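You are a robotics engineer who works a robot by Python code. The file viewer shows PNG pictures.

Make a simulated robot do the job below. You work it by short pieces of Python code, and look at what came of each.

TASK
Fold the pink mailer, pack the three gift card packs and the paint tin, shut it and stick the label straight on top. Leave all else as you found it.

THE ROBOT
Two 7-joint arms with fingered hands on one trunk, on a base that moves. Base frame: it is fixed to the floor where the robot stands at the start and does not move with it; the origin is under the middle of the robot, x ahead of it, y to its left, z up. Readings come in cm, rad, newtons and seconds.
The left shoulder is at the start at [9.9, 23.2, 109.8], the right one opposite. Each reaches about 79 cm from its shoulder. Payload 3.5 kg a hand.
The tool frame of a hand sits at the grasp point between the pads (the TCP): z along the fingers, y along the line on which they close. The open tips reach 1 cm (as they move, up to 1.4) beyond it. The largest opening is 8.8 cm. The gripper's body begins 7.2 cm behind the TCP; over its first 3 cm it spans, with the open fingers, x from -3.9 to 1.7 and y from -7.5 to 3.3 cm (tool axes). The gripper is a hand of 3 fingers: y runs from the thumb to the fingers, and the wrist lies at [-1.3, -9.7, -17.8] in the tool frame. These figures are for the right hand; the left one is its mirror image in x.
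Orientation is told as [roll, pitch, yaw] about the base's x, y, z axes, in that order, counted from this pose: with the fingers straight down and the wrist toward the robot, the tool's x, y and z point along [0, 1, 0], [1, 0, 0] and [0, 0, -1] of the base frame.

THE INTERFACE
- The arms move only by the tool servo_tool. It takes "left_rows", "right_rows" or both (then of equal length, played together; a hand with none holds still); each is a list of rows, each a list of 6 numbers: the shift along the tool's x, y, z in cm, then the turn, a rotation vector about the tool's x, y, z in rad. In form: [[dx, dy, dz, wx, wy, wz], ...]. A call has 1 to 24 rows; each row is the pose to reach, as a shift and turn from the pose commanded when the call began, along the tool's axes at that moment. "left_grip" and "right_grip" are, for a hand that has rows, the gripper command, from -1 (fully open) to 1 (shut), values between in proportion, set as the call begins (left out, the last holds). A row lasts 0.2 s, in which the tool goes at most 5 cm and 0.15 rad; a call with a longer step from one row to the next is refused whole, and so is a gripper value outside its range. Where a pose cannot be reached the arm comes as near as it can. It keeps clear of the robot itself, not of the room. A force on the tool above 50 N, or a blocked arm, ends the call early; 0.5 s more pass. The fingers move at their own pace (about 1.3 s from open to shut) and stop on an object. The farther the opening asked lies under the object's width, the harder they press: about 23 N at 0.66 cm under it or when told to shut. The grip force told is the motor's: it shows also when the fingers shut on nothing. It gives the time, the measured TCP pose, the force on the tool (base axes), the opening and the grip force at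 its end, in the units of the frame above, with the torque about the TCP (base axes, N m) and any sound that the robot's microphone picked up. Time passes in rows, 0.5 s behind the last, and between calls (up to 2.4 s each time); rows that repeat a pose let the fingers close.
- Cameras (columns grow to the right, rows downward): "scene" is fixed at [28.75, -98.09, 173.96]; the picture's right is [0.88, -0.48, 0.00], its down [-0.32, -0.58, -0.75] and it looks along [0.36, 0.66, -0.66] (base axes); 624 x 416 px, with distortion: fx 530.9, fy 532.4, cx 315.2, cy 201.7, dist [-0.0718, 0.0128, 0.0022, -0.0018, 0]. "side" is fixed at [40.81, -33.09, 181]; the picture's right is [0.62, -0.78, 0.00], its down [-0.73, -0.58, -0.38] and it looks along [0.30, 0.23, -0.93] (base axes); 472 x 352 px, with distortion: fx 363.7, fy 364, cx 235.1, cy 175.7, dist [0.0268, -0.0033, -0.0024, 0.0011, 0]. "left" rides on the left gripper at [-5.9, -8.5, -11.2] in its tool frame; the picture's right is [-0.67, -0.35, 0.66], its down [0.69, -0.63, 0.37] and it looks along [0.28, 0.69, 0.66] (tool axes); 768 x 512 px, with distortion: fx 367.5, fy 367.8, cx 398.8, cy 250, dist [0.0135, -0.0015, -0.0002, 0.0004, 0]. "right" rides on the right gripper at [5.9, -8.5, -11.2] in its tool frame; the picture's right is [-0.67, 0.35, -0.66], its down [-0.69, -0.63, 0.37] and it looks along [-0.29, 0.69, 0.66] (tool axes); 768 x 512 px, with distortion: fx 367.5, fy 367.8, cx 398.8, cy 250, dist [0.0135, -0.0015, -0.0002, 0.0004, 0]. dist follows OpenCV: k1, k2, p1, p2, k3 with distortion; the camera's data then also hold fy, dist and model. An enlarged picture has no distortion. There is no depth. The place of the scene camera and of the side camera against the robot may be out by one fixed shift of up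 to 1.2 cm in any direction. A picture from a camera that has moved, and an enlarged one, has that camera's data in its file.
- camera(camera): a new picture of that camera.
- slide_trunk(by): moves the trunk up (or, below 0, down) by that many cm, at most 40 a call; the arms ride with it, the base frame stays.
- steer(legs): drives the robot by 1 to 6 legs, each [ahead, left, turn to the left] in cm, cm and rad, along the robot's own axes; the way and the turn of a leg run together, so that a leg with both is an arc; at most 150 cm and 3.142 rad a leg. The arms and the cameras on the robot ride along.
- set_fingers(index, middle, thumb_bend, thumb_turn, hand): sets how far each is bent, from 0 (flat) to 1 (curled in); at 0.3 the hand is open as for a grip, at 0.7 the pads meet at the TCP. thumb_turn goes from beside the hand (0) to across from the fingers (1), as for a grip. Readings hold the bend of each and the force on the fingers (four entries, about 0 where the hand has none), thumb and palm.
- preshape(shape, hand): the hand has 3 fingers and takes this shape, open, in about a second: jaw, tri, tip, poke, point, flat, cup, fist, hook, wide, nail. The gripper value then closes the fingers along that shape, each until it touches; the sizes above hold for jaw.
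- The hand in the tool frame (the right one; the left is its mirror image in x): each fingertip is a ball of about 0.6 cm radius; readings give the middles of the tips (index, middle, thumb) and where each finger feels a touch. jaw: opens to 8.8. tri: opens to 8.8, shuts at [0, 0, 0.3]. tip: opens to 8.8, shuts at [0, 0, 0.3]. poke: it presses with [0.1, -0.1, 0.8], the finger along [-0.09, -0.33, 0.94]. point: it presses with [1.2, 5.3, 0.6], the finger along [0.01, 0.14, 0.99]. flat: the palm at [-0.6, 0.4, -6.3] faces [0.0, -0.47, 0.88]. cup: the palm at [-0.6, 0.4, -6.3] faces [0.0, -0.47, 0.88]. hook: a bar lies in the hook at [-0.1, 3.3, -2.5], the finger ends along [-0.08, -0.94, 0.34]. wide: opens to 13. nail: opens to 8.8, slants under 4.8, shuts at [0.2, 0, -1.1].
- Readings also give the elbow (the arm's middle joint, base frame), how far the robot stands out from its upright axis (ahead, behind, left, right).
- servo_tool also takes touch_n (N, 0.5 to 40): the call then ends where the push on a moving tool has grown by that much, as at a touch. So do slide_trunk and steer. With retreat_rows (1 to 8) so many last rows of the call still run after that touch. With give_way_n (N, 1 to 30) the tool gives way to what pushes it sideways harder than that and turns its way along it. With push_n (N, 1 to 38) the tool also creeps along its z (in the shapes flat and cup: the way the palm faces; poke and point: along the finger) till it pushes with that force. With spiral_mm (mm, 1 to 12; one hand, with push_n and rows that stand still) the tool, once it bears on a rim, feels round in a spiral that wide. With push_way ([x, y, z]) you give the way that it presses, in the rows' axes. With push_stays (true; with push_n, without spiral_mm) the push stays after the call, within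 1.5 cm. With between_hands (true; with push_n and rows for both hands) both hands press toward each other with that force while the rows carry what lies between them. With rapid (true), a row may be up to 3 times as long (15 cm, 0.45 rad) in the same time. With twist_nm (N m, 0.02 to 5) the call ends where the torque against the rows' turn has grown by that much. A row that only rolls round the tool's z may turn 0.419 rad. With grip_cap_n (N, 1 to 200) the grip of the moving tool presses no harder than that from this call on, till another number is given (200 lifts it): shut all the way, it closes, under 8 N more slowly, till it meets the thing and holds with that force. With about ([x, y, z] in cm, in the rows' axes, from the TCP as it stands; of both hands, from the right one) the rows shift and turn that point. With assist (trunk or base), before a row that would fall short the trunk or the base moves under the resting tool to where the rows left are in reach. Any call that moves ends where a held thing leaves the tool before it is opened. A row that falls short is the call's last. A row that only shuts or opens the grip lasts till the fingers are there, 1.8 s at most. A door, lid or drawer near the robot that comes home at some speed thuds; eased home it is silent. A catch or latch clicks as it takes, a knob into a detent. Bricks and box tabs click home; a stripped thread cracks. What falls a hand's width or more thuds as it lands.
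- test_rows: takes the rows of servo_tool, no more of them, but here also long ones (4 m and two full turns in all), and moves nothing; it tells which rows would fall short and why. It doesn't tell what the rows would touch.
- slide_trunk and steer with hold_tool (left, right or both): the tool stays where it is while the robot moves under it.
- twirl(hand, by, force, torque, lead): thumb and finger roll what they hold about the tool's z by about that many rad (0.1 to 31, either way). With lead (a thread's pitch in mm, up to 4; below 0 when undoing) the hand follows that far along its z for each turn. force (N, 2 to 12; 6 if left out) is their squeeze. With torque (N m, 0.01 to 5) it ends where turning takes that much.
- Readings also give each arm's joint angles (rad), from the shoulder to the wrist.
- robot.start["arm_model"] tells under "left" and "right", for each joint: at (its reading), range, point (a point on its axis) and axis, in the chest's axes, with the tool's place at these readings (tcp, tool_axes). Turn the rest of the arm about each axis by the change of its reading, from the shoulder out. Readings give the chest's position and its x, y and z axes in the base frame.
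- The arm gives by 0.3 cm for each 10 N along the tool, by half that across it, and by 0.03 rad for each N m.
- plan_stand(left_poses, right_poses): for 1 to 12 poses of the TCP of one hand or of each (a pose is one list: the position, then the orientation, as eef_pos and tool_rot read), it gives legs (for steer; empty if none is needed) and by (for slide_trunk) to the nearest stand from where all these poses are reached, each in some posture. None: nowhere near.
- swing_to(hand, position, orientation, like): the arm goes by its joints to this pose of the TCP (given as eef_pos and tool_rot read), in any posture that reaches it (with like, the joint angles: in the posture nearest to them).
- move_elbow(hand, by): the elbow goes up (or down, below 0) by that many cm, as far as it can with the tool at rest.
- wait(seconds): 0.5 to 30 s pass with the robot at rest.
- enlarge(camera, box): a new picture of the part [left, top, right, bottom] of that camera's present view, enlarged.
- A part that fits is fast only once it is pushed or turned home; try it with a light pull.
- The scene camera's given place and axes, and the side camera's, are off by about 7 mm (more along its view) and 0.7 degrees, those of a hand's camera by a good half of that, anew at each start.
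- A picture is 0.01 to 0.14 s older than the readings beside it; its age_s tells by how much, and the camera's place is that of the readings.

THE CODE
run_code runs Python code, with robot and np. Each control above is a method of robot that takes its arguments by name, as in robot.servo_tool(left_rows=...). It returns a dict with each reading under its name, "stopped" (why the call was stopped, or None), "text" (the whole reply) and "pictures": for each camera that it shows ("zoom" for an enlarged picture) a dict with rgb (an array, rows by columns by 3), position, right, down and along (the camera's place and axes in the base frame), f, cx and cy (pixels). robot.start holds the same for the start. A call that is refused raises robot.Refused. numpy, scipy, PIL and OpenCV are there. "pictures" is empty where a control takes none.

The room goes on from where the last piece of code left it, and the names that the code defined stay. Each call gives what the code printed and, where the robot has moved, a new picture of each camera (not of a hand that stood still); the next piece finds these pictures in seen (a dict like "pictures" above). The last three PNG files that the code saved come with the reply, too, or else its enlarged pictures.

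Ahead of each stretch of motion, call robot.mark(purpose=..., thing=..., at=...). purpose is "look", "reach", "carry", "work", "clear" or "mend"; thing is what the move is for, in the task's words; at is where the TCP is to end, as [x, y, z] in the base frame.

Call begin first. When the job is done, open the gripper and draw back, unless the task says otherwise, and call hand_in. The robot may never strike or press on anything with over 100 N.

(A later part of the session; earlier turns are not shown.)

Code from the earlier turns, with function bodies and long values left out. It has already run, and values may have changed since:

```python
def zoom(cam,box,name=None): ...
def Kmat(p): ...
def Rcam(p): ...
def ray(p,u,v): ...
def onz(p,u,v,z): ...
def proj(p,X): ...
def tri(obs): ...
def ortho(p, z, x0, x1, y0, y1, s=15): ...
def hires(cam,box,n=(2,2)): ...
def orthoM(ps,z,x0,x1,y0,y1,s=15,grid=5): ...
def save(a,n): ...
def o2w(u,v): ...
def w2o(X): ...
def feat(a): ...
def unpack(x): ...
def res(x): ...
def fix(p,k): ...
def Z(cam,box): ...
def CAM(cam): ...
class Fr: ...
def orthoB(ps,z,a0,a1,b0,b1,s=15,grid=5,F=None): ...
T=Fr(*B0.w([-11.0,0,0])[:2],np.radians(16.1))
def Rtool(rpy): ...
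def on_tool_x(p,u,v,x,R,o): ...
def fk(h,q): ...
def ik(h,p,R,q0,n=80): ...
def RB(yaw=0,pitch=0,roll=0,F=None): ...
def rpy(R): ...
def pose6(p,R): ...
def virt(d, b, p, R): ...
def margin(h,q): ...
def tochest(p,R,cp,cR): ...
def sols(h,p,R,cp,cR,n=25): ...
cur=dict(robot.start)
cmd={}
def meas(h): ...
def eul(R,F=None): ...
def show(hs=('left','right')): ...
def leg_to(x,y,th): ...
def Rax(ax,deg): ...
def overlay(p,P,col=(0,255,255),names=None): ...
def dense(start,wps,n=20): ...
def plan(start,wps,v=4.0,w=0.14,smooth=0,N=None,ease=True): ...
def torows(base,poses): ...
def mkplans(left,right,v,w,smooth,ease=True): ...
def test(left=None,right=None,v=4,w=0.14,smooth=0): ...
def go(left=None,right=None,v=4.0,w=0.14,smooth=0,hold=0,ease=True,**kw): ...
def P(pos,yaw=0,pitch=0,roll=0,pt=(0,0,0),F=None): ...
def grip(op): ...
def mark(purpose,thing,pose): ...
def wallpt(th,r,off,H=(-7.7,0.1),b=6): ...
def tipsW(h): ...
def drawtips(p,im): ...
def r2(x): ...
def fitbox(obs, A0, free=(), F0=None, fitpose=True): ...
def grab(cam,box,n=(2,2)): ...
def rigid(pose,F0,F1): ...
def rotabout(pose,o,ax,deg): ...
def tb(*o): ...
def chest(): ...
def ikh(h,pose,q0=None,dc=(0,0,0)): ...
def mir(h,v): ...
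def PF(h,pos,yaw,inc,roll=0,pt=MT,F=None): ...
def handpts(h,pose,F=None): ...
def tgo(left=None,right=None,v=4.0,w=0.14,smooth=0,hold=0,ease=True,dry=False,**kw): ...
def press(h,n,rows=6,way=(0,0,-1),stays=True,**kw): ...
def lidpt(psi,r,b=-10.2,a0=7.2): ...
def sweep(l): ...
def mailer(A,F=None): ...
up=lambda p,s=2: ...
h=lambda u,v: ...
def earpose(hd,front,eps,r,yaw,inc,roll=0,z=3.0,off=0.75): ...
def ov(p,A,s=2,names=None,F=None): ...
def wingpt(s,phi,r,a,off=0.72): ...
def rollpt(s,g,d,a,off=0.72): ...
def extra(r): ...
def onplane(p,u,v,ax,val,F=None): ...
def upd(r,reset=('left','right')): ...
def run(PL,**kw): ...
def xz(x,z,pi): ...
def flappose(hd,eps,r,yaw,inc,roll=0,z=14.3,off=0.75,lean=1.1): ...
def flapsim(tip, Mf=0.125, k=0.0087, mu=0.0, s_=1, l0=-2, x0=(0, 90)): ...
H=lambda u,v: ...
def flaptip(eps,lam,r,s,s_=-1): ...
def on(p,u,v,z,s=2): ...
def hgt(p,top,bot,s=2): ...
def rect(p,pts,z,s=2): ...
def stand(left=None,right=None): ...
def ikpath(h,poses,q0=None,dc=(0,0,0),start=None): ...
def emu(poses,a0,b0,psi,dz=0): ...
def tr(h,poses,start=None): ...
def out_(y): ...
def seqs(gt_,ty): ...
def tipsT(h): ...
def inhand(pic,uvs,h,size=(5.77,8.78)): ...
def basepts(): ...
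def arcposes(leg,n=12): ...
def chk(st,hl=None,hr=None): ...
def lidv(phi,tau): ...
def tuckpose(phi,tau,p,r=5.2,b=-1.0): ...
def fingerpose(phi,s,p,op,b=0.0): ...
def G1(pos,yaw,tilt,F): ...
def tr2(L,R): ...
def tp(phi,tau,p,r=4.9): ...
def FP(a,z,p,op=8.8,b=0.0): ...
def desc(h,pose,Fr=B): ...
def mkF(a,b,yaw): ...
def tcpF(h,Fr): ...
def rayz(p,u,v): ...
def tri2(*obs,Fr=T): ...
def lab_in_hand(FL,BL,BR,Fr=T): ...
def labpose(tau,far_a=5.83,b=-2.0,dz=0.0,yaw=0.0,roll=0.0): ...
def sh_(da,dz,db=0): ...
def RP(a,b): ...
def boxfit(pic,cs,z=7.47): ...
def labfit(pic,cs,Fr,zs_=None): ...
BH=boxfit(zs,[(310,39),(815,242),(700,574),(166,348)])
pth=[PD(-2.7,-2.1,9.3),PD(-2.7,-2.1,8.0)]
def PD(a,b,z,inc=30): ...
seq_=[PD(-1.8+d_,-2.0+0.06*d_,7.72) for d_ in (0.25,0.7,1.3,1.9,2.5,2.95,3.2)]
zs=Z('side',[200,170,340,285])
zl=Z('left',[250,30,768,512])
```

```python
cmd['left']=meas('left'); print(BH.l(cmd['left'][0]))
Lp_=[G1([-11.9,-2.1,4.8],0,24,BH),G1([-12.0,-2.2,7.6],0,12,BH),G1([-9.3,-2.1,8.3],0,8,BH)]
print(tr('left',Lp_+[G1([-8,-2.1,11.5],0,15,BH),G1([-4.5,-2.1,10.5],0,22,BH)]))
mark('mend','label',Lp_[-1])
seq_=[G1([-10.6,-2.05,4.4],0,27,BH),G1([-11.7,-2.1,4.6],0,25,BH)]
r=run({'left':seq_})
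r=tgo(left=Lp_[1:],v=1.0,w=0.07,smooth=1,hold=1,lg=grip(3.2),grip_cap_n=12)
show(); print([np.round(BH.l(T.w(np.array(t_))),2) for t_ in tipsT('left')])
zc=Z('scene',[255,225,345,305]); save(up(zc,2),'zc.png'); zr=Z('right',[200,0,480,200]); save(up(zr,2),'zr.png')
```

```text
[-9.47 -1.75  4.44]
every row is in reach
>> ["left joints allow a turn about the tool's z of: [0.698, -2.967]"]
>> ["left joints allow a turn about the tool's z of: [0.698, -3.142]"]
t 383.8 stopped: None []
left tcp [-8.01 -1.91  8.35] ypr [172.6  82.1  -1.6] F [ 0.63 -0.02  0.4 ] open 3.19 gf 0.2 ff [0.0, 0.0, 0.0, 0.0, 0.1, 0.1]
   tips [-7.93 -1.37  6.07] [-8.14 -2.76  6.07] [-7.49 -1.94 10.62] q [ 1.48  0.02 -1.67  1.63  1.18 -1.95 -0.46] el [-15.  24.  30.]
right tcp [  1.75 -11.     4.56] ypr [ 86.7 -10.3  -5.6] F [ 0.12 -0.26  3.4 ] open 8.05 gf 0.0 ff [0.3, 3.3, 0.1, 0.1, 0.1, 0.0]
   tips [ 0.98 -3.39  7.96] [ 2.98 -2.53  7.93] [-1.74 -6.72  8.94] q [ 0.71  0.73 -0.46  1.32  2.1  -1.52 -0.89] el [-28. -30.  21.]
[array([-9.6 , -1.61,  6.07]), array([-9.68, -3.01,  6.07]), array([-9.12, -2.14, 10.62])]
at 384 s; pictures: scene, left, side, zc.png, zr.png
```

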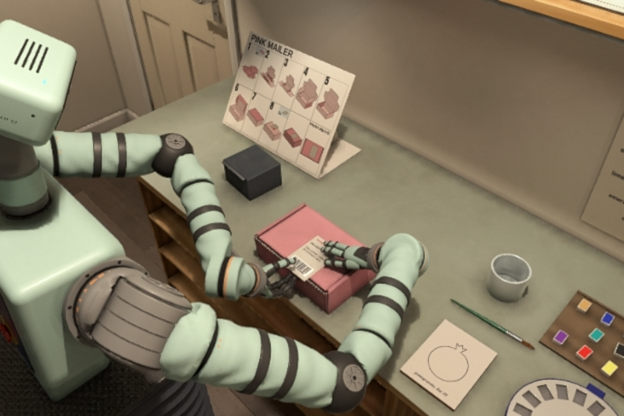

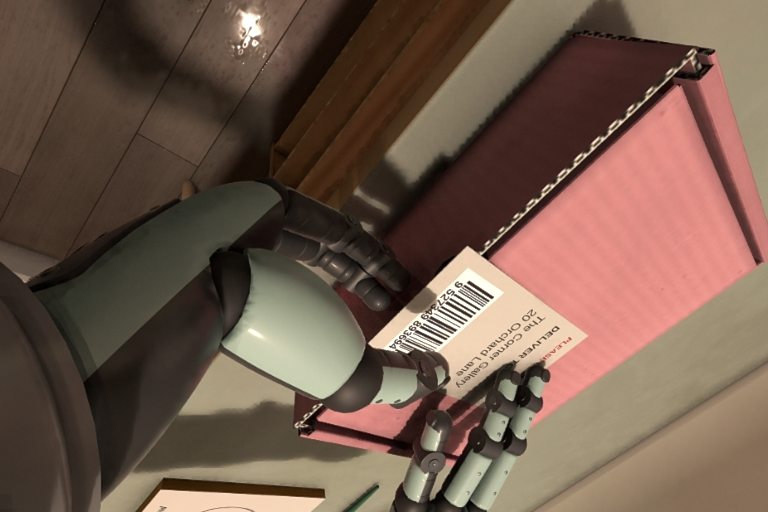

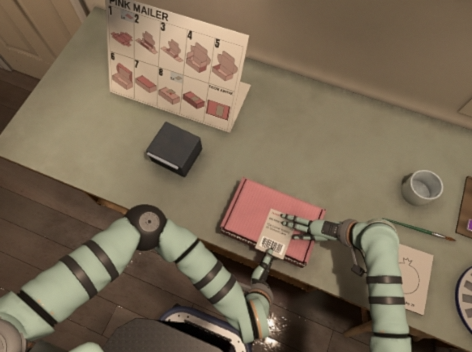

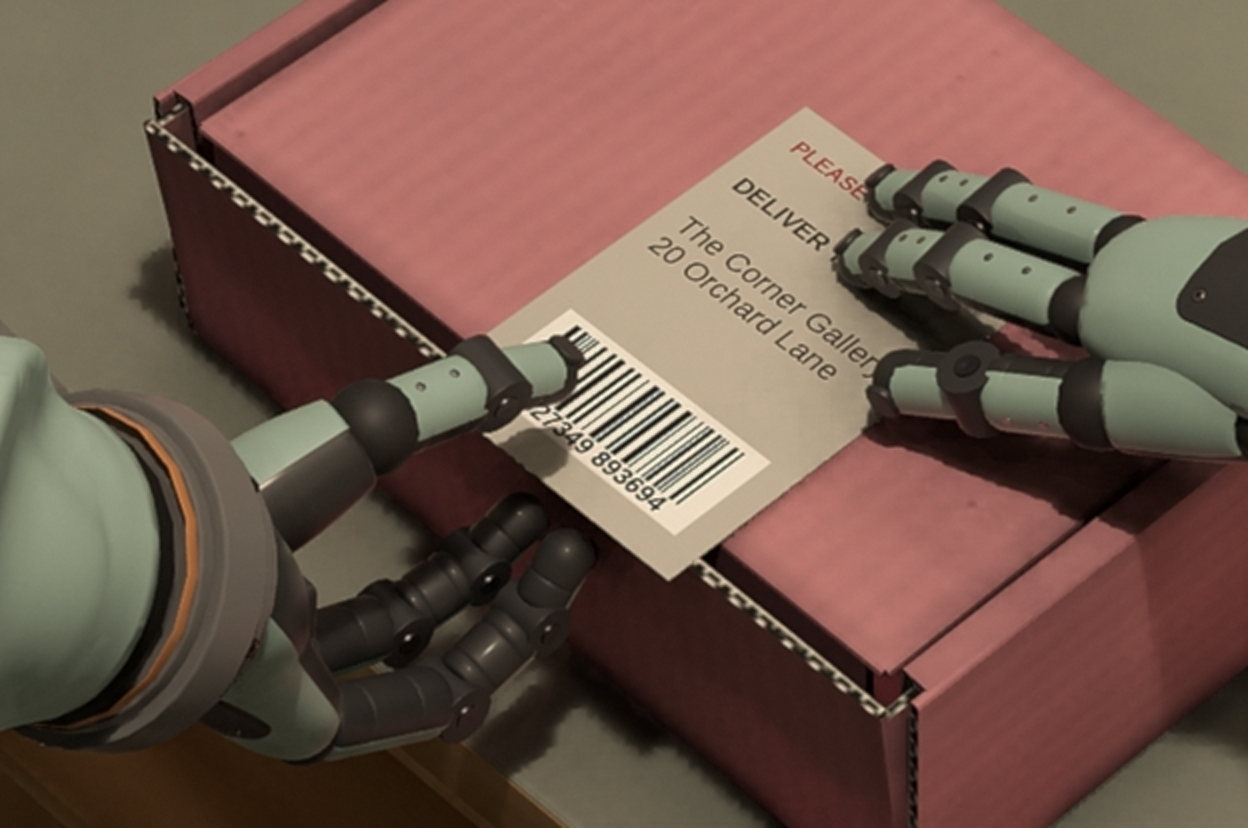

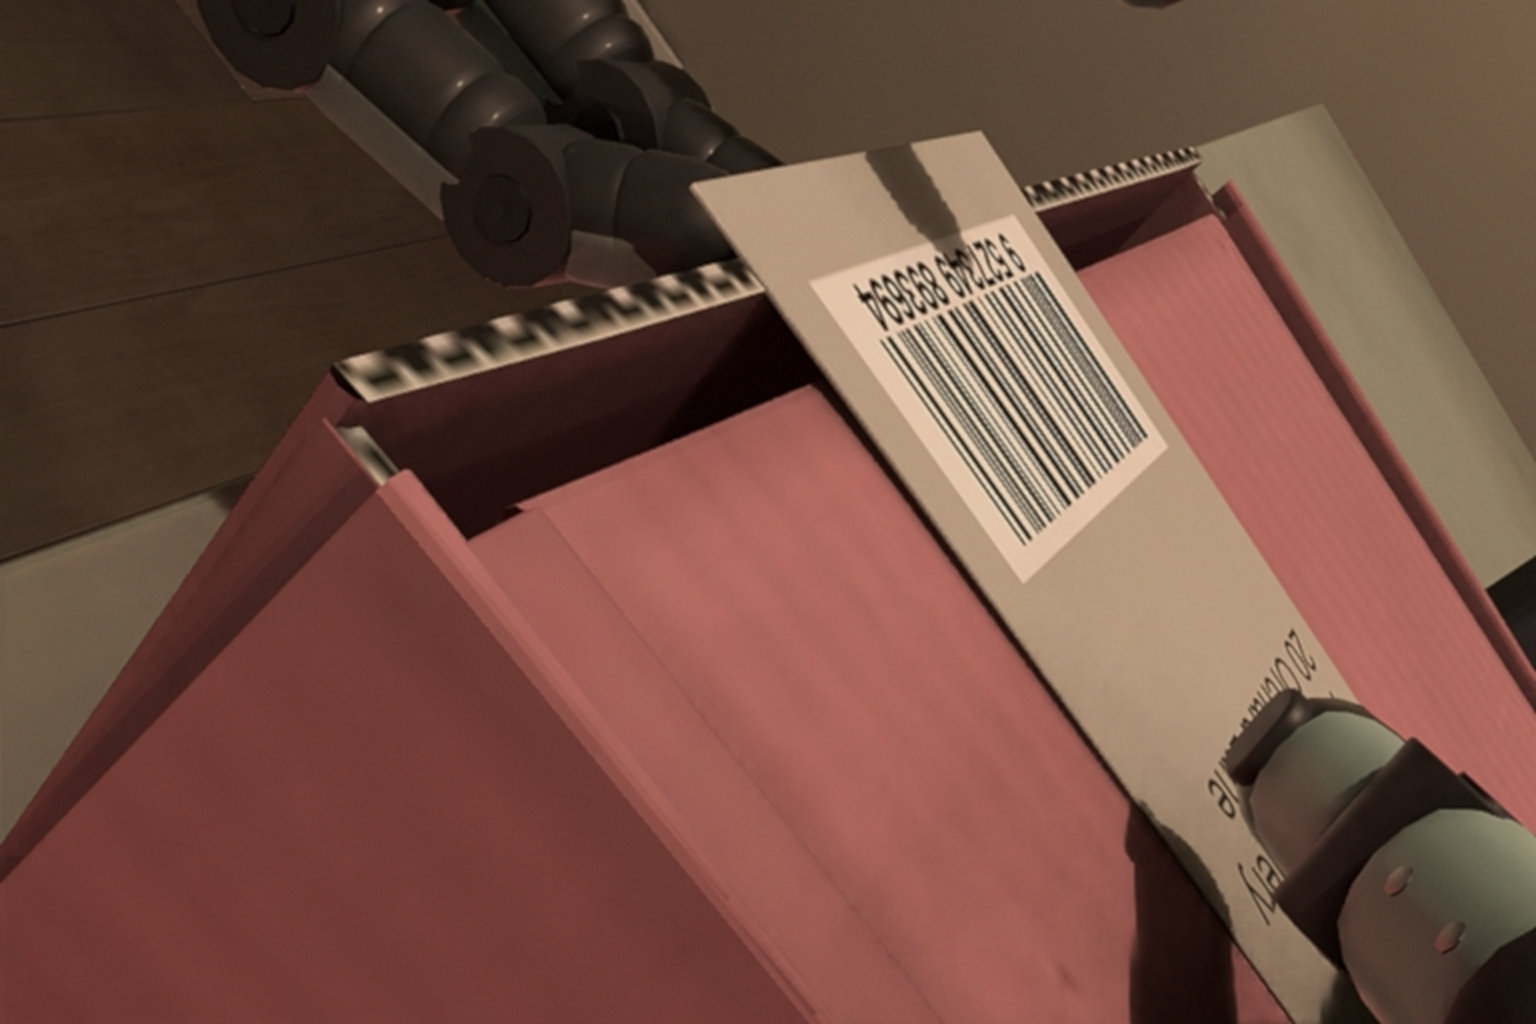

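```python
cmd['left']=meas('left'); p0_,R0_=cmd['left']
def sh_(da,dz,db=0): return (p0_+BH.R@np.array([da,db,dz]),R0_)
seq_=[sh_(0.3,0.15),sh_(0.6,0.3),sh_(0.85,0.4),sh_(0.85,0.4)]
mark('mend','label',seq_[-1])
r=run({'left':seq_})
show(); print([np.round(BH.l(T.w(np.array(t_))),2) for t_ in tipsT('left')])
zs=Z('side',[200,170,340,285]); save(up(zs,2),'zs.png')
zc=Z('scene',[255,225,345,305]); save(up(zc,2),'zc.png'); zr=Z('right',[200,0,480,200]); save(up(zr,2),'zr.png')
```

```text
>> ["left joints allow a turn about the tool's z of: [0.698, -2.967]"]
t 385.1 stopped: None []
left tcp [-7.08 -2.05  8.73] ypr [173.1  81.9  -1.3] F [-2.65 -0.5  -1.1 ] open 3.25 gf 0.0 ff [0.7, 2.4, 0.0, 0.0, 0.0, 0.0]
   tips [-7.01 -1.51  6.45] [-7.22 -2.92  6.42] [-6.55 -2.08 11.  ] q [ 1.49  0.02 -1.66  1.61  1.18 -1.93 -0.49] el [-15.  24.  31.]
right tcp [  1.81 -11.04   4.56] ypr [ 86.6 -10.1  -5.5] F [0.5  0.77 3.1 ] open 8.05 gf 0.0 ff [0.7, 1.7, 0.0, 0.0, 0.0, 0.1]
   tips [ 1.06 -3.42  7.94] [ 3.1  -2.75  7.99] [-1.67 -6.75  8.93] q [ 0.71  0.73 -0.46  1.32  2.09 -1.52 -0.89] el [-28. -30.  21.]
[array([-8.68, -1.65,  6.45]), array([-8.75, -3.08,  6.42]), array([-8.17, -2.18, 11.  ])]
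at 385 s; pictures: scene, left, side, zs.png, zc.png, zr.png
```

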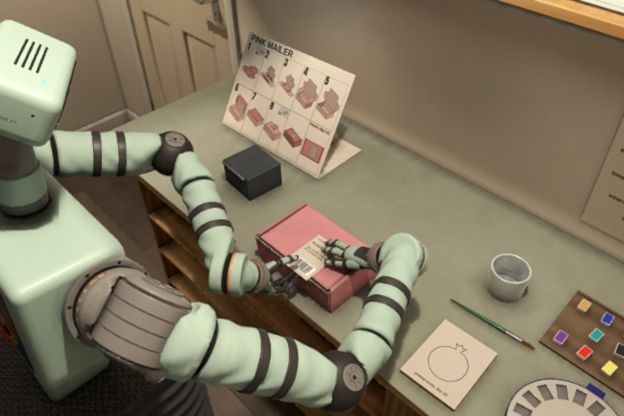

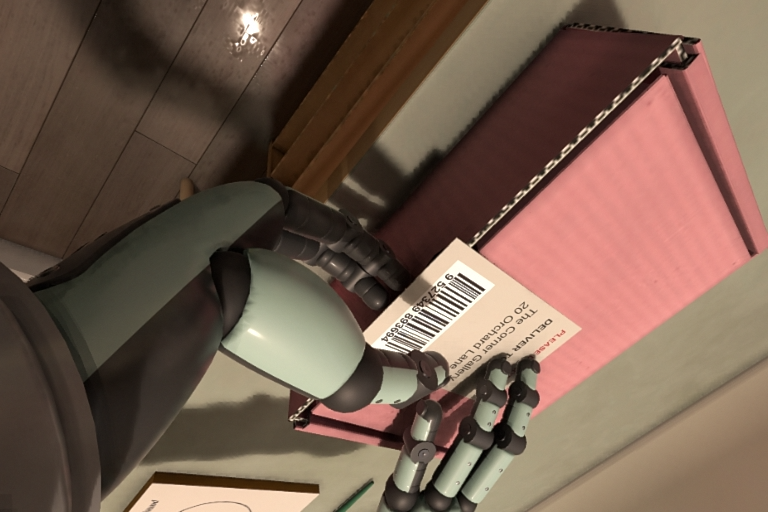

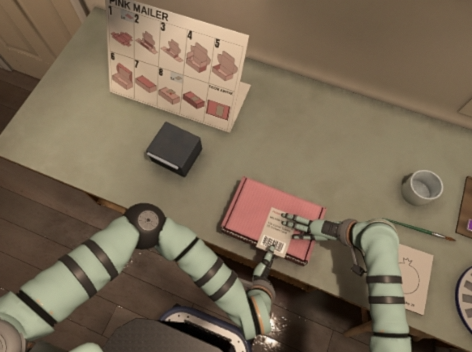

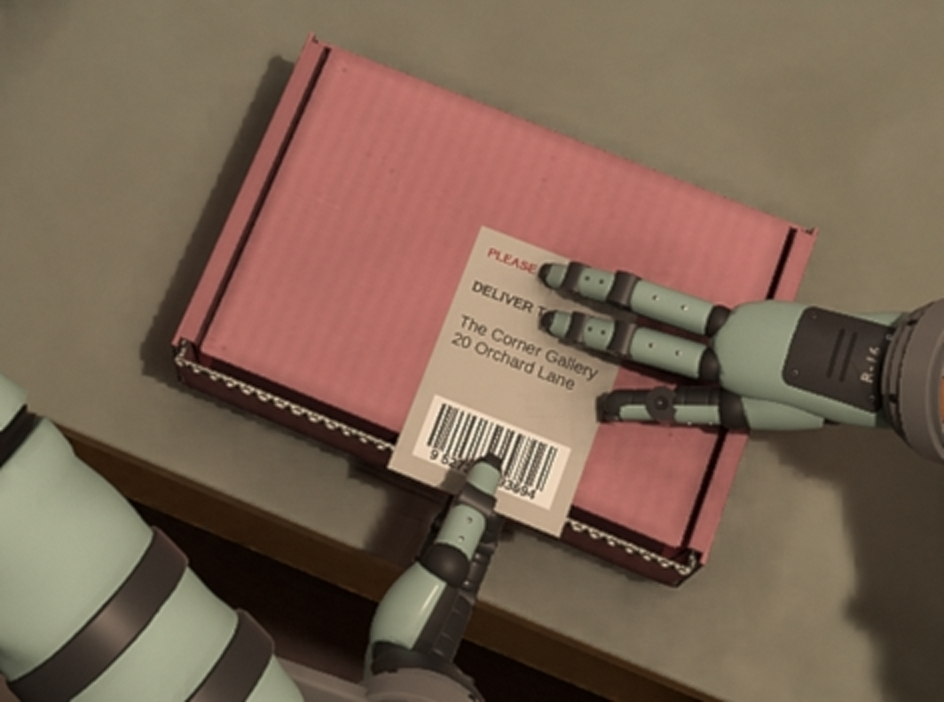

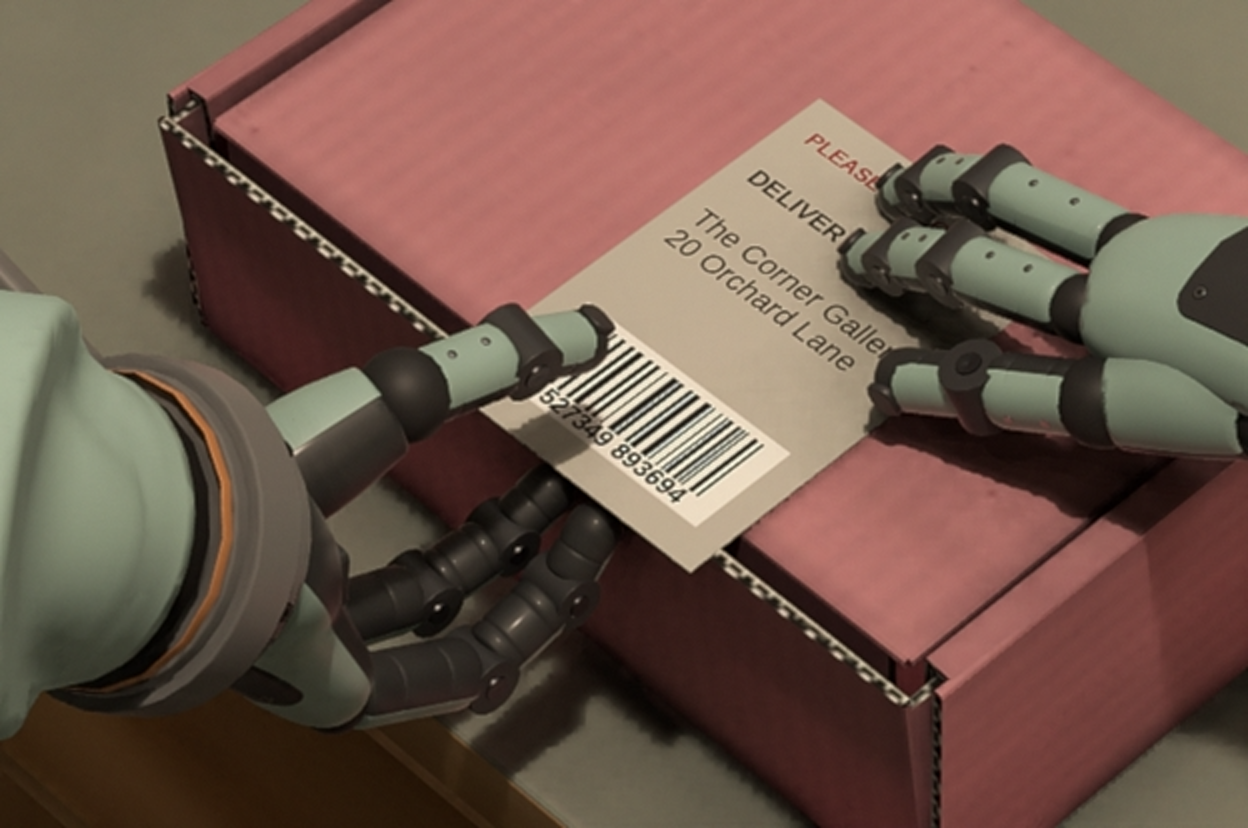

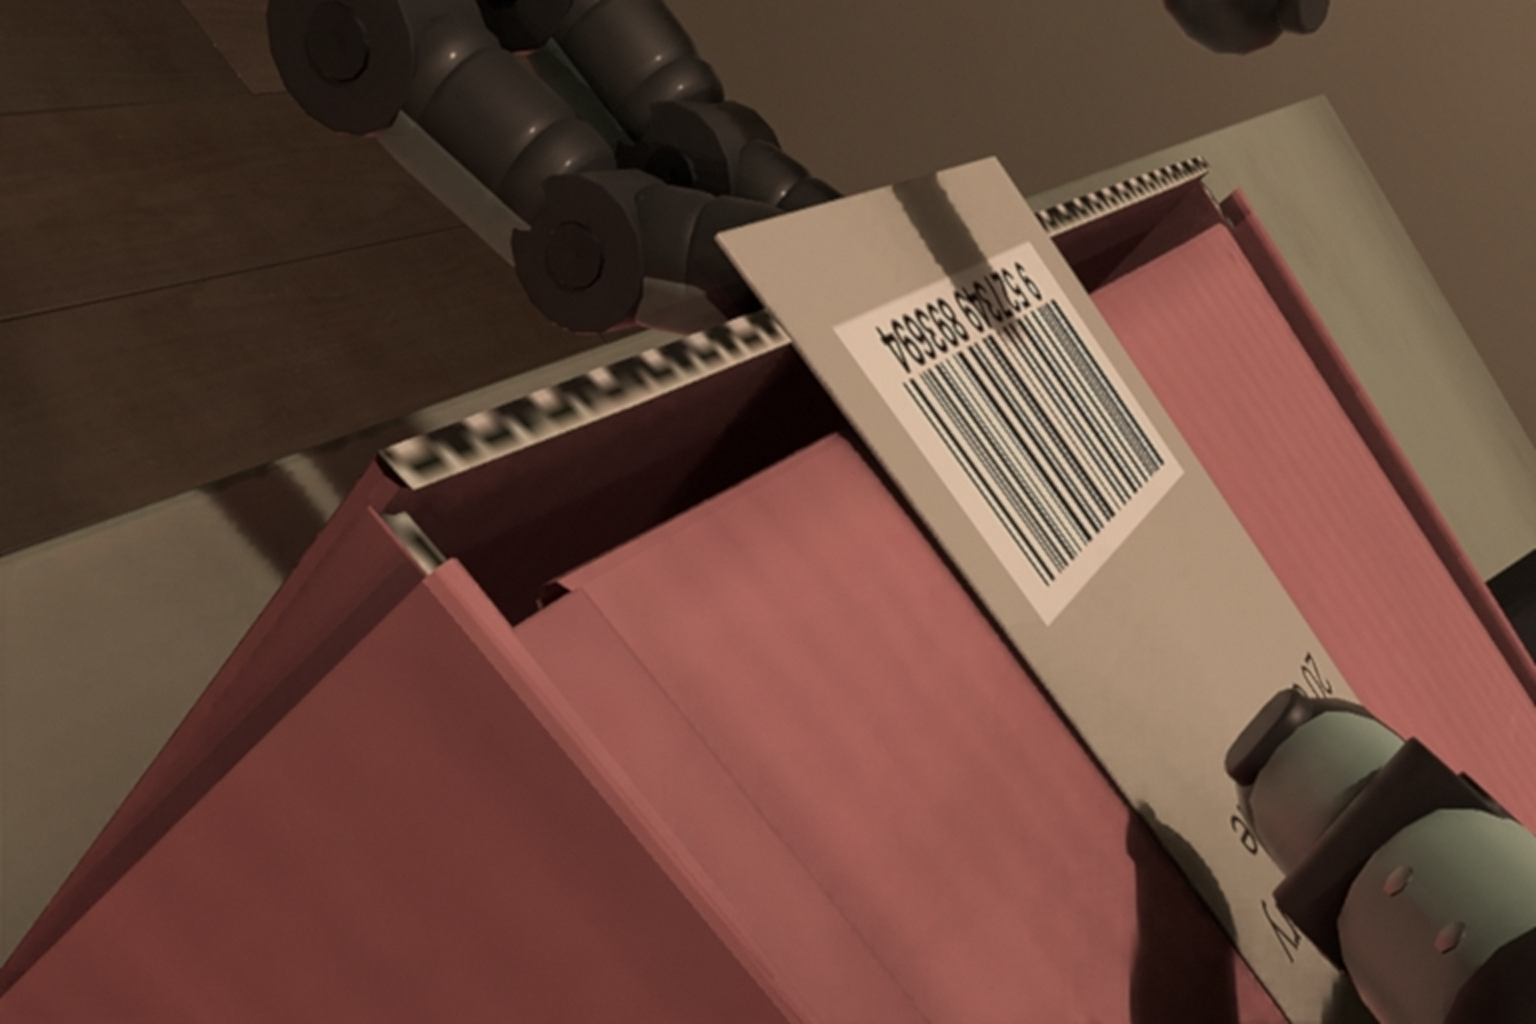

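```python
cmd['left']=meas('left'); p0_,R0_=cmd['left']
seq_=[sh_(0,0.25),sh_(0,0.5),sh_(0,0.75),sh_(0.05,1.0),sh_(0.05,1.0)]
mark('mend','label',seq_[-1])
r=run({'left':seq_})
show(); print([np.round(BH.l(T.w(np.array(t_))),2) for t_ in tipsT('left')])
zs=Z('side',[200,170,340,285]); save(up(zs,2),'zs.png')
zc=Z('scene',[255,225,345,305]); save(up(zc,2),'zc.png'); zr=Z('right',[200,0,480,200]); save(up(zr,2),'zr.png')
```

```text
>> ["left joints allow a turn about the tool's z of: [0.698, -3.142]"]
t 386.6 stopped: None []
left tcp [-7.03 -2.06  9.63] ypr [172.3  82.   -1.9] F [-1.28  1.44 -2.8 ] open 3.21 gf 0.0 ff [1.2, 3.2, 0.0, 0.0, 0.0, 0.1]
   tips [-6.9  -1.59  7.32] [-7.08 -3.03  7.29] [-6.51 -2.09 11.9 ] q [ 1.5   0.04 -1.64  1.64  1.2  -1.95 -0.48] el [-15.  24.  31.]
right tcp [  1.84 -11.08   4.6 ] ypr [ 86.3 -10.5  -5.4] F [ 2.31 -1.83  5.  ] open 0.0 gf 0.0 ff [1.2, 3.9, 0.1, 0.0, 0.0, 0.1]
   tips [ 1.13 -3.48  8.03] [ 3.16 -2.63  7.91] [-1.61 -6.81  9.01] q [ 0.71  0.73 -0.46  1.32  2.1  -1.52 -0.89] el [-28. -30.  21.]
[array([-8.56, -1.72,  7.32]), array([-8.6 , -3.17,  7.29]), array([-8.12, -2.19, 11.9 ])]
at 387 s; pictures: scene, right, left, side, zs.png, zc.png, zr.png
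```

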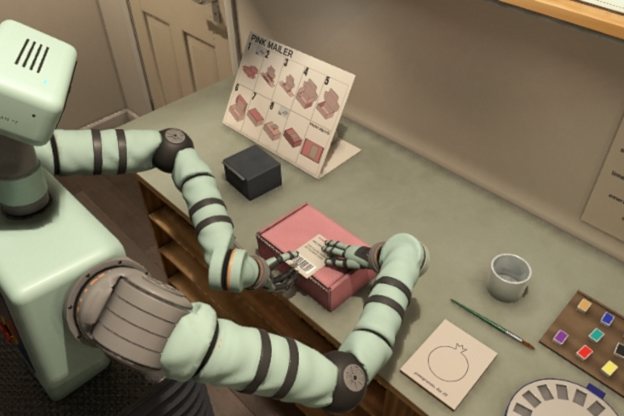

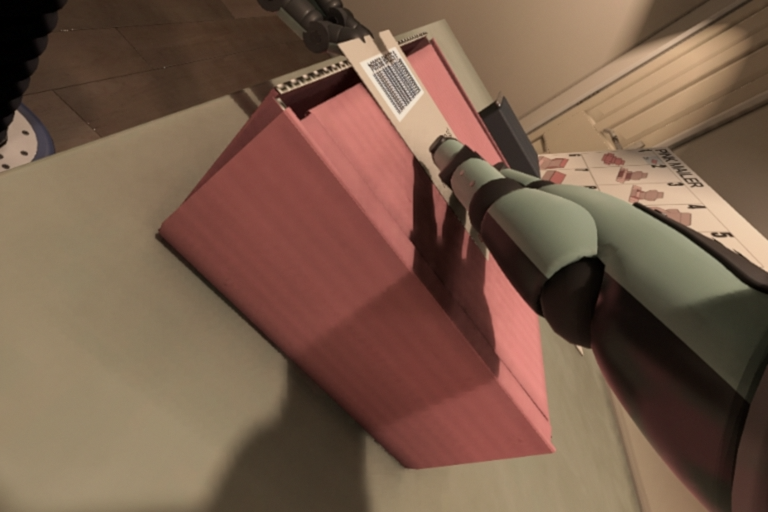

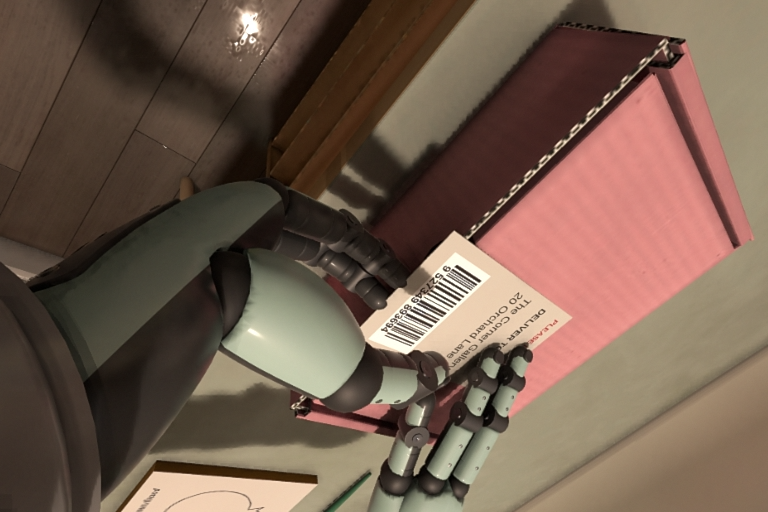

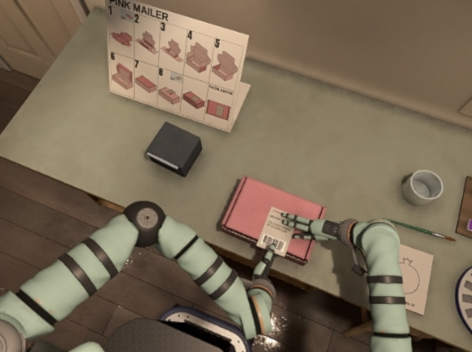

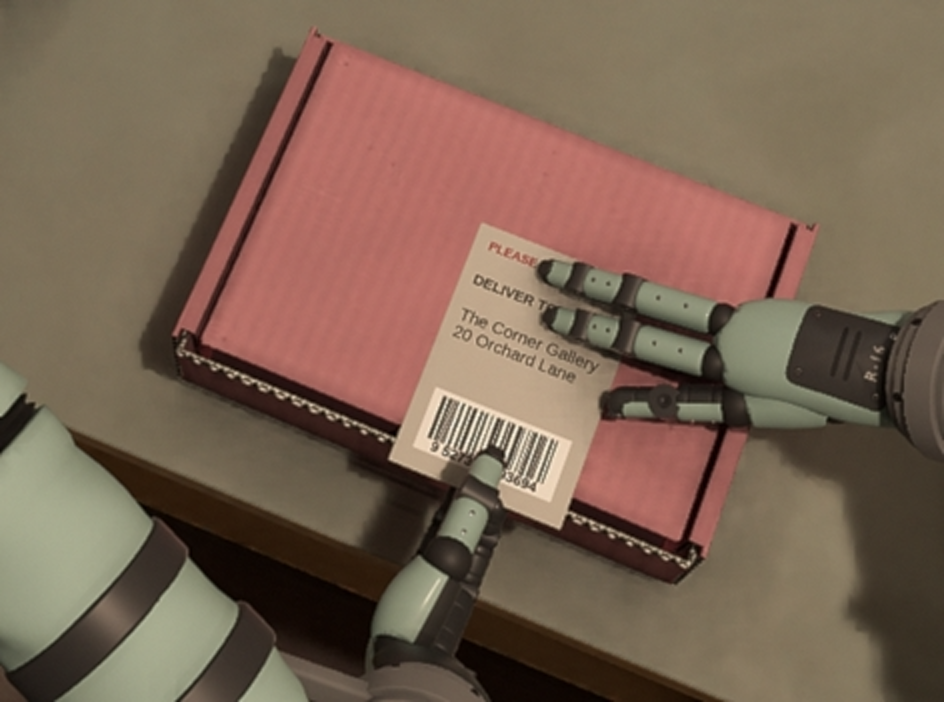

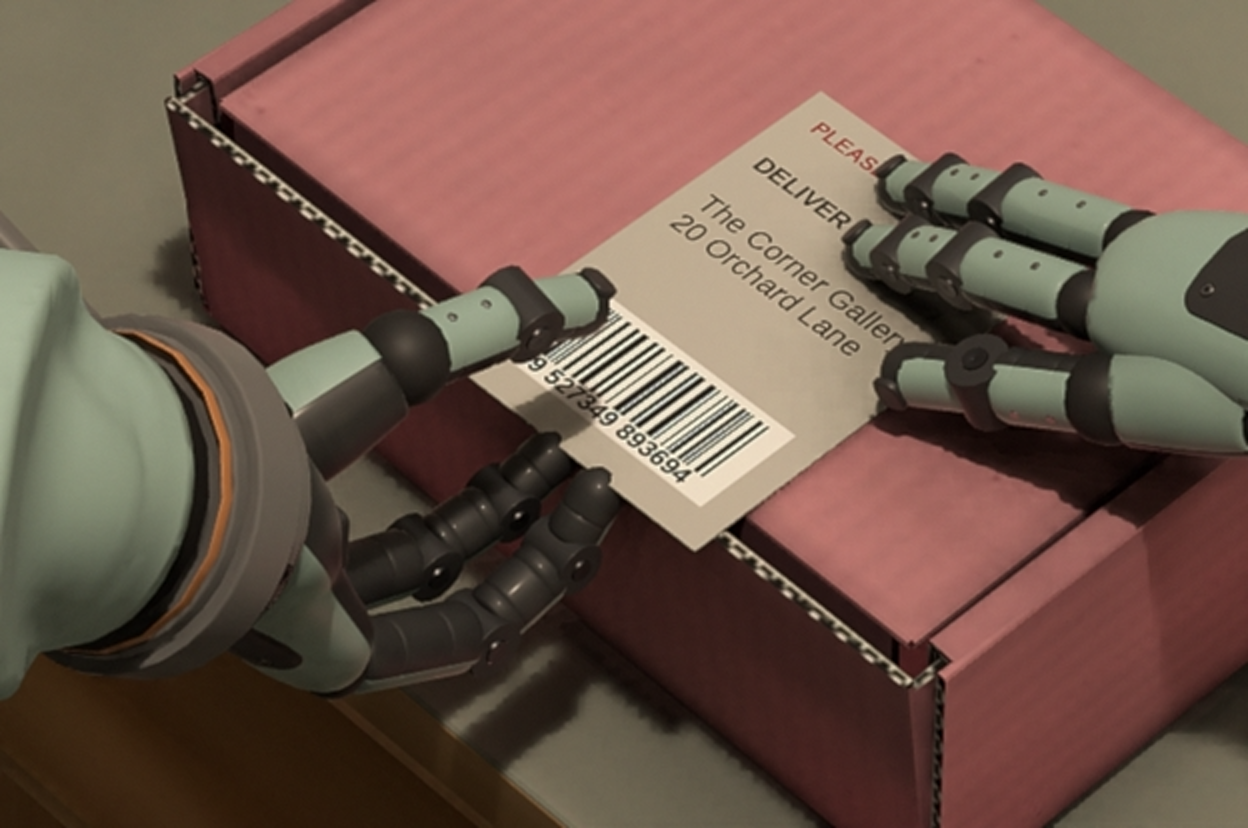

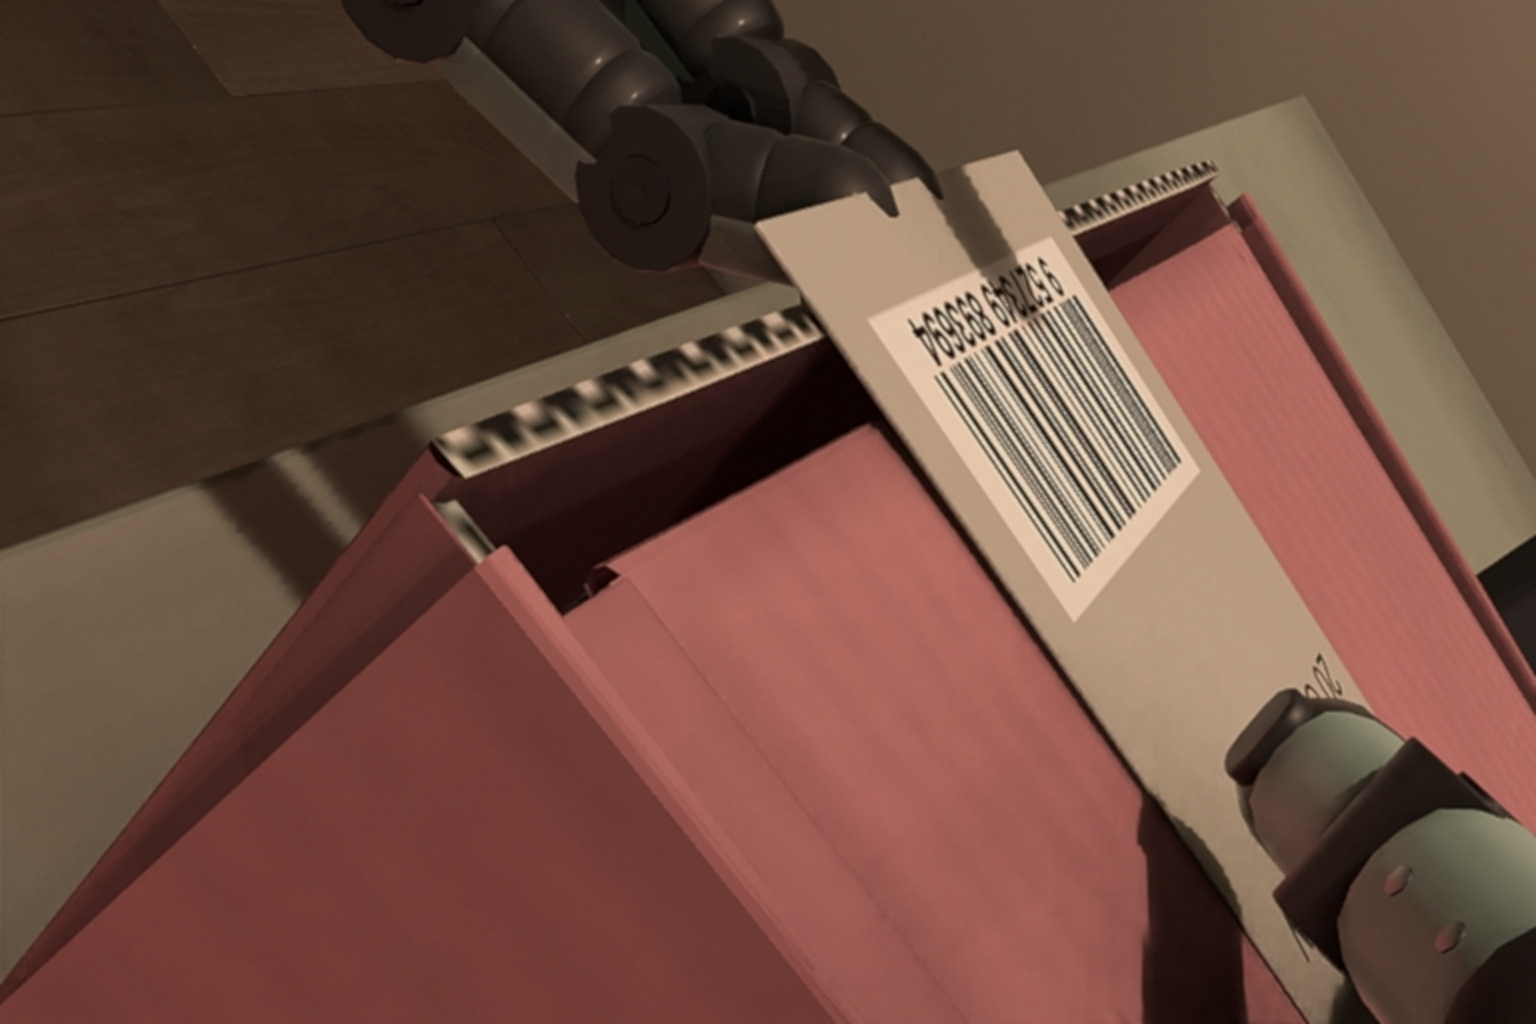

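```python
cmd['left']=meas('left'); p0_,R0_=cmd['left']; cmd['right']=meas('right')
BI=boxfit(zs,[(314,28),(818,225),(707,555),(172,336)],7.6)
def PS(a,b,z,inc=52,roll=0): return PF('right',[a,b,z],88,inc,roll=roll,F=BI)
Rp_=[PS(0.6,-2.6,9.4,34,-5),PS(-4.0,-8.0,9.8,50),PS(-4.6,-8.4,8.25)]
print(tr('right',Rp_))
mark('mend','label',Rp_[-1])
r=tgo(left=[sh_(-0.1,-0.95),sh_(-0.1,-0.95),sh_(-0.1,-0.95)],right=Rp_,v=1.8,w=0.1,smooth=0)
press('right',11,rows=6,stays=True)
show(); print([np.round(BI.l(T.w(np.array(t_))),2) for t_ in tipsT('left')],[np.round(BI.l(T.w(np.array(t_))),2) for t_ in tipsT('right')])
zs=Z('side',[200,170,340,285]); save(up(zs,2),'zs.png')
zc=Z('scene',[255,225,345,305]); save(up(zc,2),'zc.png')
```

```text
box [11.8   0.45] -0.46
every row is in reach
>> ["left joints allow a turn about the tool's z of: [0.698, -2.967]", "right joints allow a turn about the tool's z of: [2.269, -3.665]"]
["right joints allow a turn about the tool's z of: [2.618, -3.665]"]
t 390.4 stopped: None []
left tcp [-7.08 -2.11  8.71] ypr [172.7  82.1  -1.7] F [ 0.11 -0.57  0.  ] open 3.18 gf 0.1 ff [0.1, 0.1, 0.1, 0.0, 0.1, 0.0]
   tips [-7.01 -1.67  6.51] [-7.15 -3.06  6.5 ] [-6.56 -2.14 10.98] q [ 1.49  0.03 -1.66  1.62  1.18 -1.93 -0.49] el [-15.  24.  30.]
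right tcp [ -4.87 -17.59   7.57] ypr [83.3 12.3  0.1] F [ 0.63 -0.88  4.1 ] open 8.07 gf 0.0 ff [0.0, 3.4, 0.1, 0.1, 0.0, 0.0]
   tips [-4.79 -9.26  7.87] [-2.81 -8.46  7.7 ] [ -7.57 -11.73  10.4 ] q [ 0.72  1.03 -0.61  1.68  2.01 -1.65 -0.44] el [-30. -36.  27.]
[array([-9.33, -1.75,  6.51]), array([-9.35, -3.15,  6.5 ]), array([-8.85, -2.18, 10.98])] [array([-6.47, -9.13,  7.87]), array([-4.58, -8.16,  7.7 ]), array([ -9.04, -11.83,  10.4 ])]
at 390 s; pictures: scene, right, left, side, zs.png, zc.png
```

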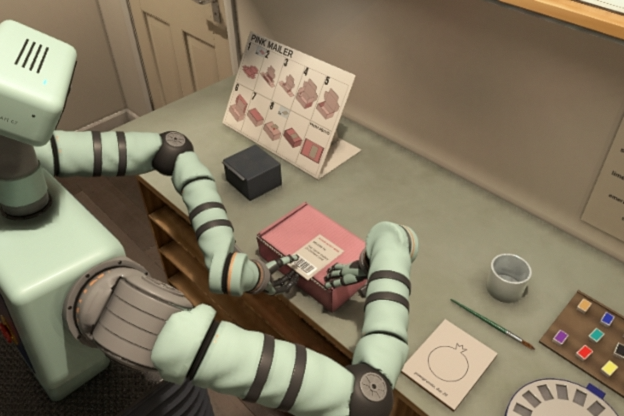

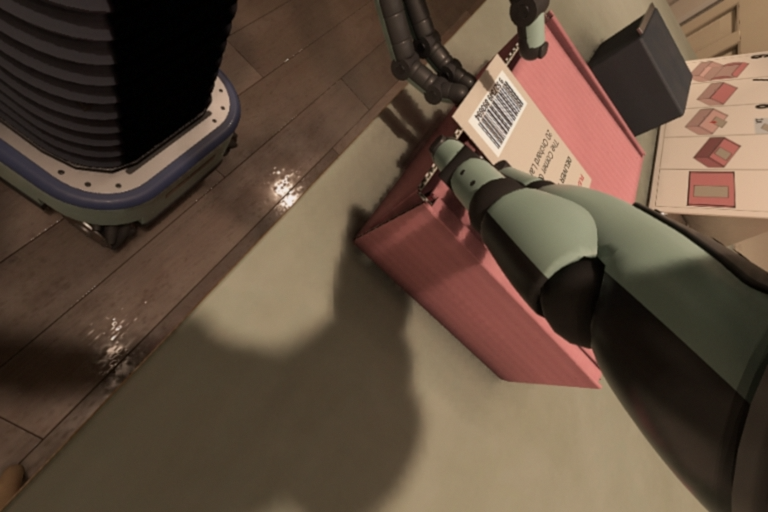

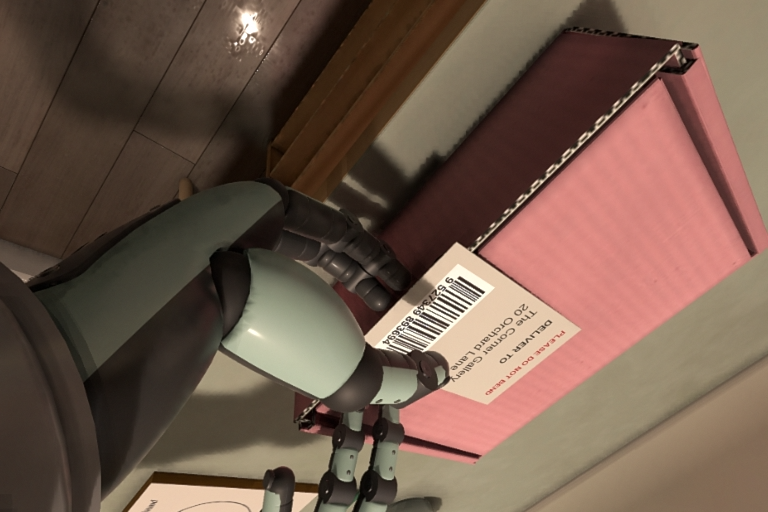

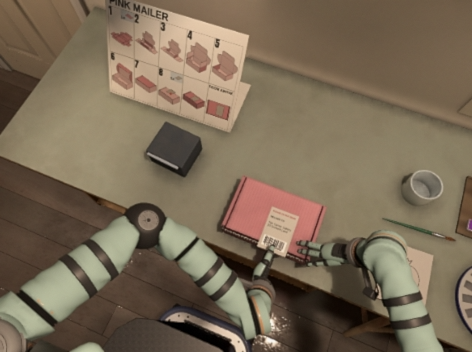

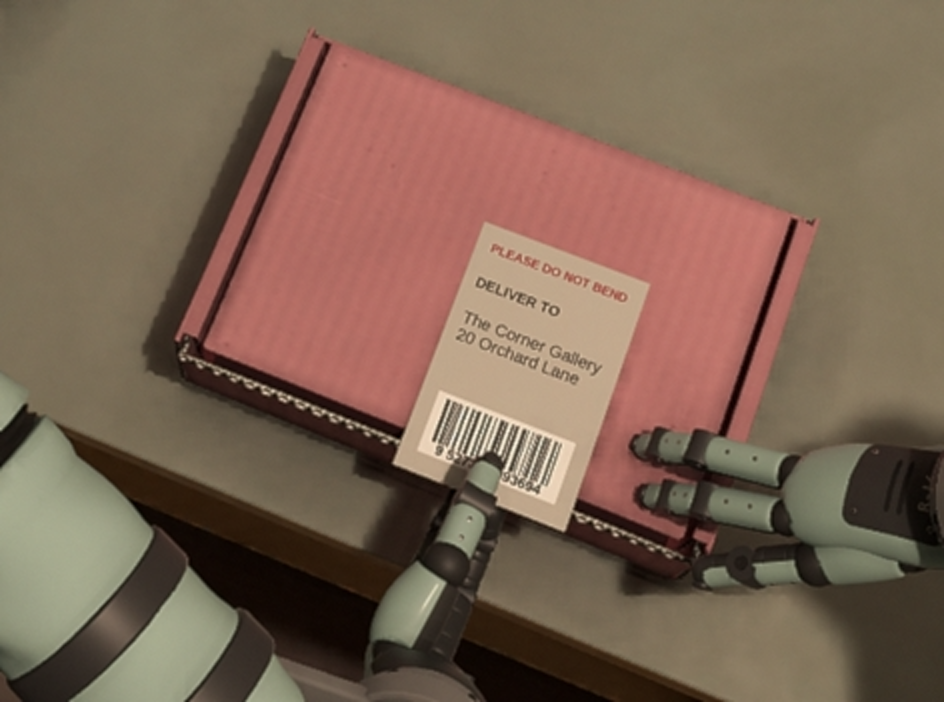

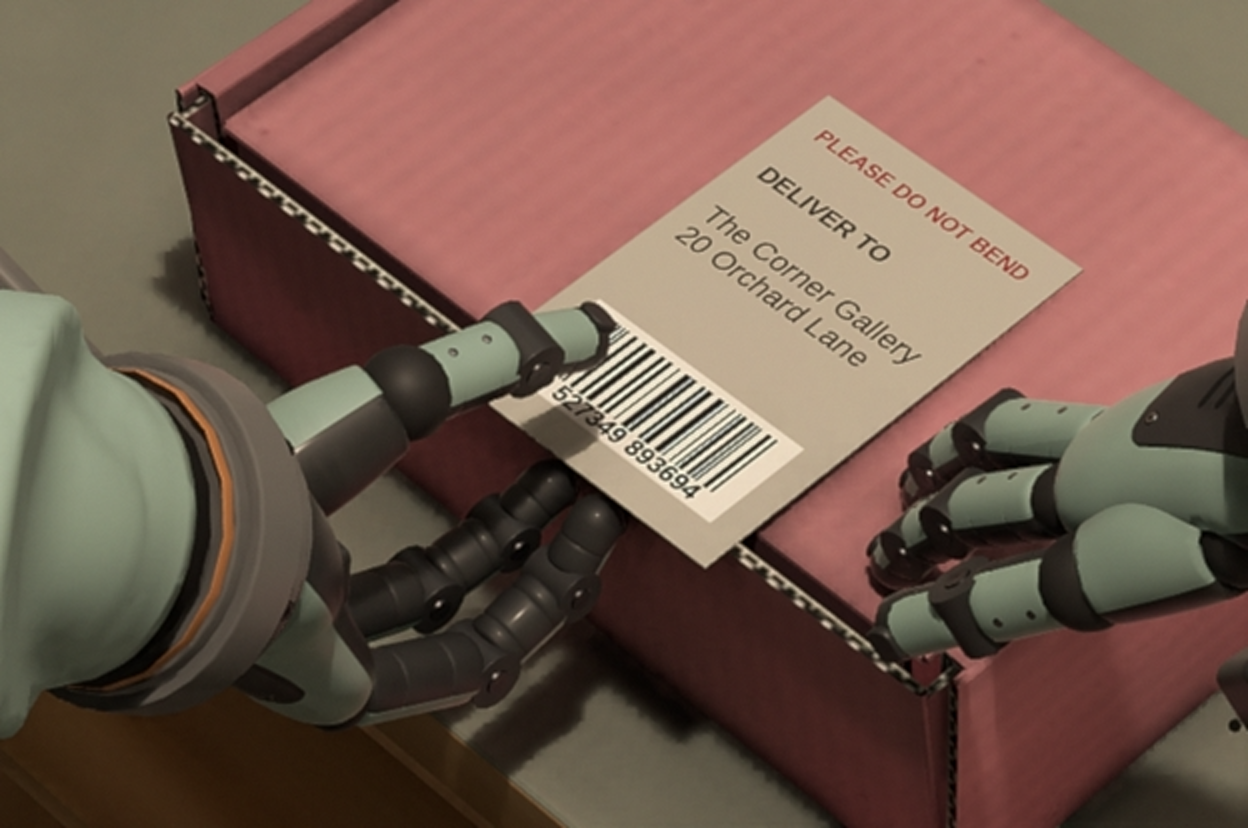

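```python
BI=boxfit(zs,[(313,28),(821,220),(710,553),(175,338)],7.47)
labfit(zs,[(485,222),(649,283),(565,531),(392,463)],BI,7.33)
mark('mend','pink mailer',meas('right'))
press('right',11,rows=3,stays=True)
show(['right'])
if cur['right_force'][2]>7.5:
    cmd['left']=meas('left'); p0_,R0_=cmd['left']
    def sh_(da,dz,db=0): return (p0_+BI.R@np.array([da,db,dz]),R0_)
    seq_=[sh_(0.2,-0.05),sh_(0.4,-0.1),sh_(0.6,-0.1),sh_(0.75,-0.1),sh_(0.75,-0.1)]
    mark('mend','pink mailer',seq_[-1])
    r=run({'left':seq_})
    show(); print([np.round(BI.l(T.w(np.array(t_))),2) for t_ in tipsT('left')])
zs=Z('side',[200,170,340,285]); save(up(zs,2),'zs.png')
zc=Z('scene',[255,225,345,305]); save(up(zc,2),'zc.png')
```

```text
box [11.93  0.39] 0.07
label [array([2.17, 1.56]), array([ 2.27, -5.99]), array([-9.18, -6.14]), array([-9.26,  1.54])]
 centre [-3.5  -2.29]
 yaw long 0.1
 yaw short 0.62
["right joints allow a turn about the tool's z of: [2.618, -3.665]"]
t 391.5 stopped: None []
right tcp [ -4.84 -17.44   7.5 ] ypr [83.4 11.3 -0.1] F [-0.5  -3.34 10.  ] open 8.07 gf 0.0 ff [0.1, 9.9, 0.0, 0.0, 0.1, 0.0]
   tips [-4.77 -9.12  7.94] [-2.87 -8.18  7.68] [ -7.57 -11.63  10.41] q [ 0.72  1.03 -0.6   1.67  2.02 -1.64 -0.46] el [-30. -36.  26.]
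>> ["left joints allow a turn about the tool's z of: [0.698, -2.967]"]
t 393.0 stopped: None []
left tcp [-6.57 -2.17  8.62] ypr [173.1  81.9  -1.2] F [-2.61 -0.41  0.7 ] open 3.24 gf 0.1 ff [1.2, 1.6, 0.1, 0.0, 0.0, 0.0]
   tips [-6.5  -1.72  6.42] [-6.64 -3.12  6.41] [-6.04 -2.19 10.89] q [ 1.49  0.03 -1.66  1.6   1.16 -1.9  -0.52] el [-15.  24.  31.]
right tcp [ -4.8  -17.42   7.58] ypr [83.3 11.1 -0.1] F [ 0.43 -1.12 11.9 ] open 8.07 gf 0.1 ff [0.0, 11.6, 0.1, 0.0, 0.1, 0.0]
   tips [-4.72 -9.09  8.05] [-2.87 -8.32  7.63] [ -7.52 -11.61  10.51] q [ 0.72  1.02 -0.6   1.67  2.02 -1.63 -0.46] el [-30. -36.  26.]
[array([-8.96, -1.62,  6.42]), array([-9.  , -3.02,  6.41]), array([-8.47, -2.05, 10.89])]
at 393 s; pictures: scene, left, side, zs.png, zc.png
```

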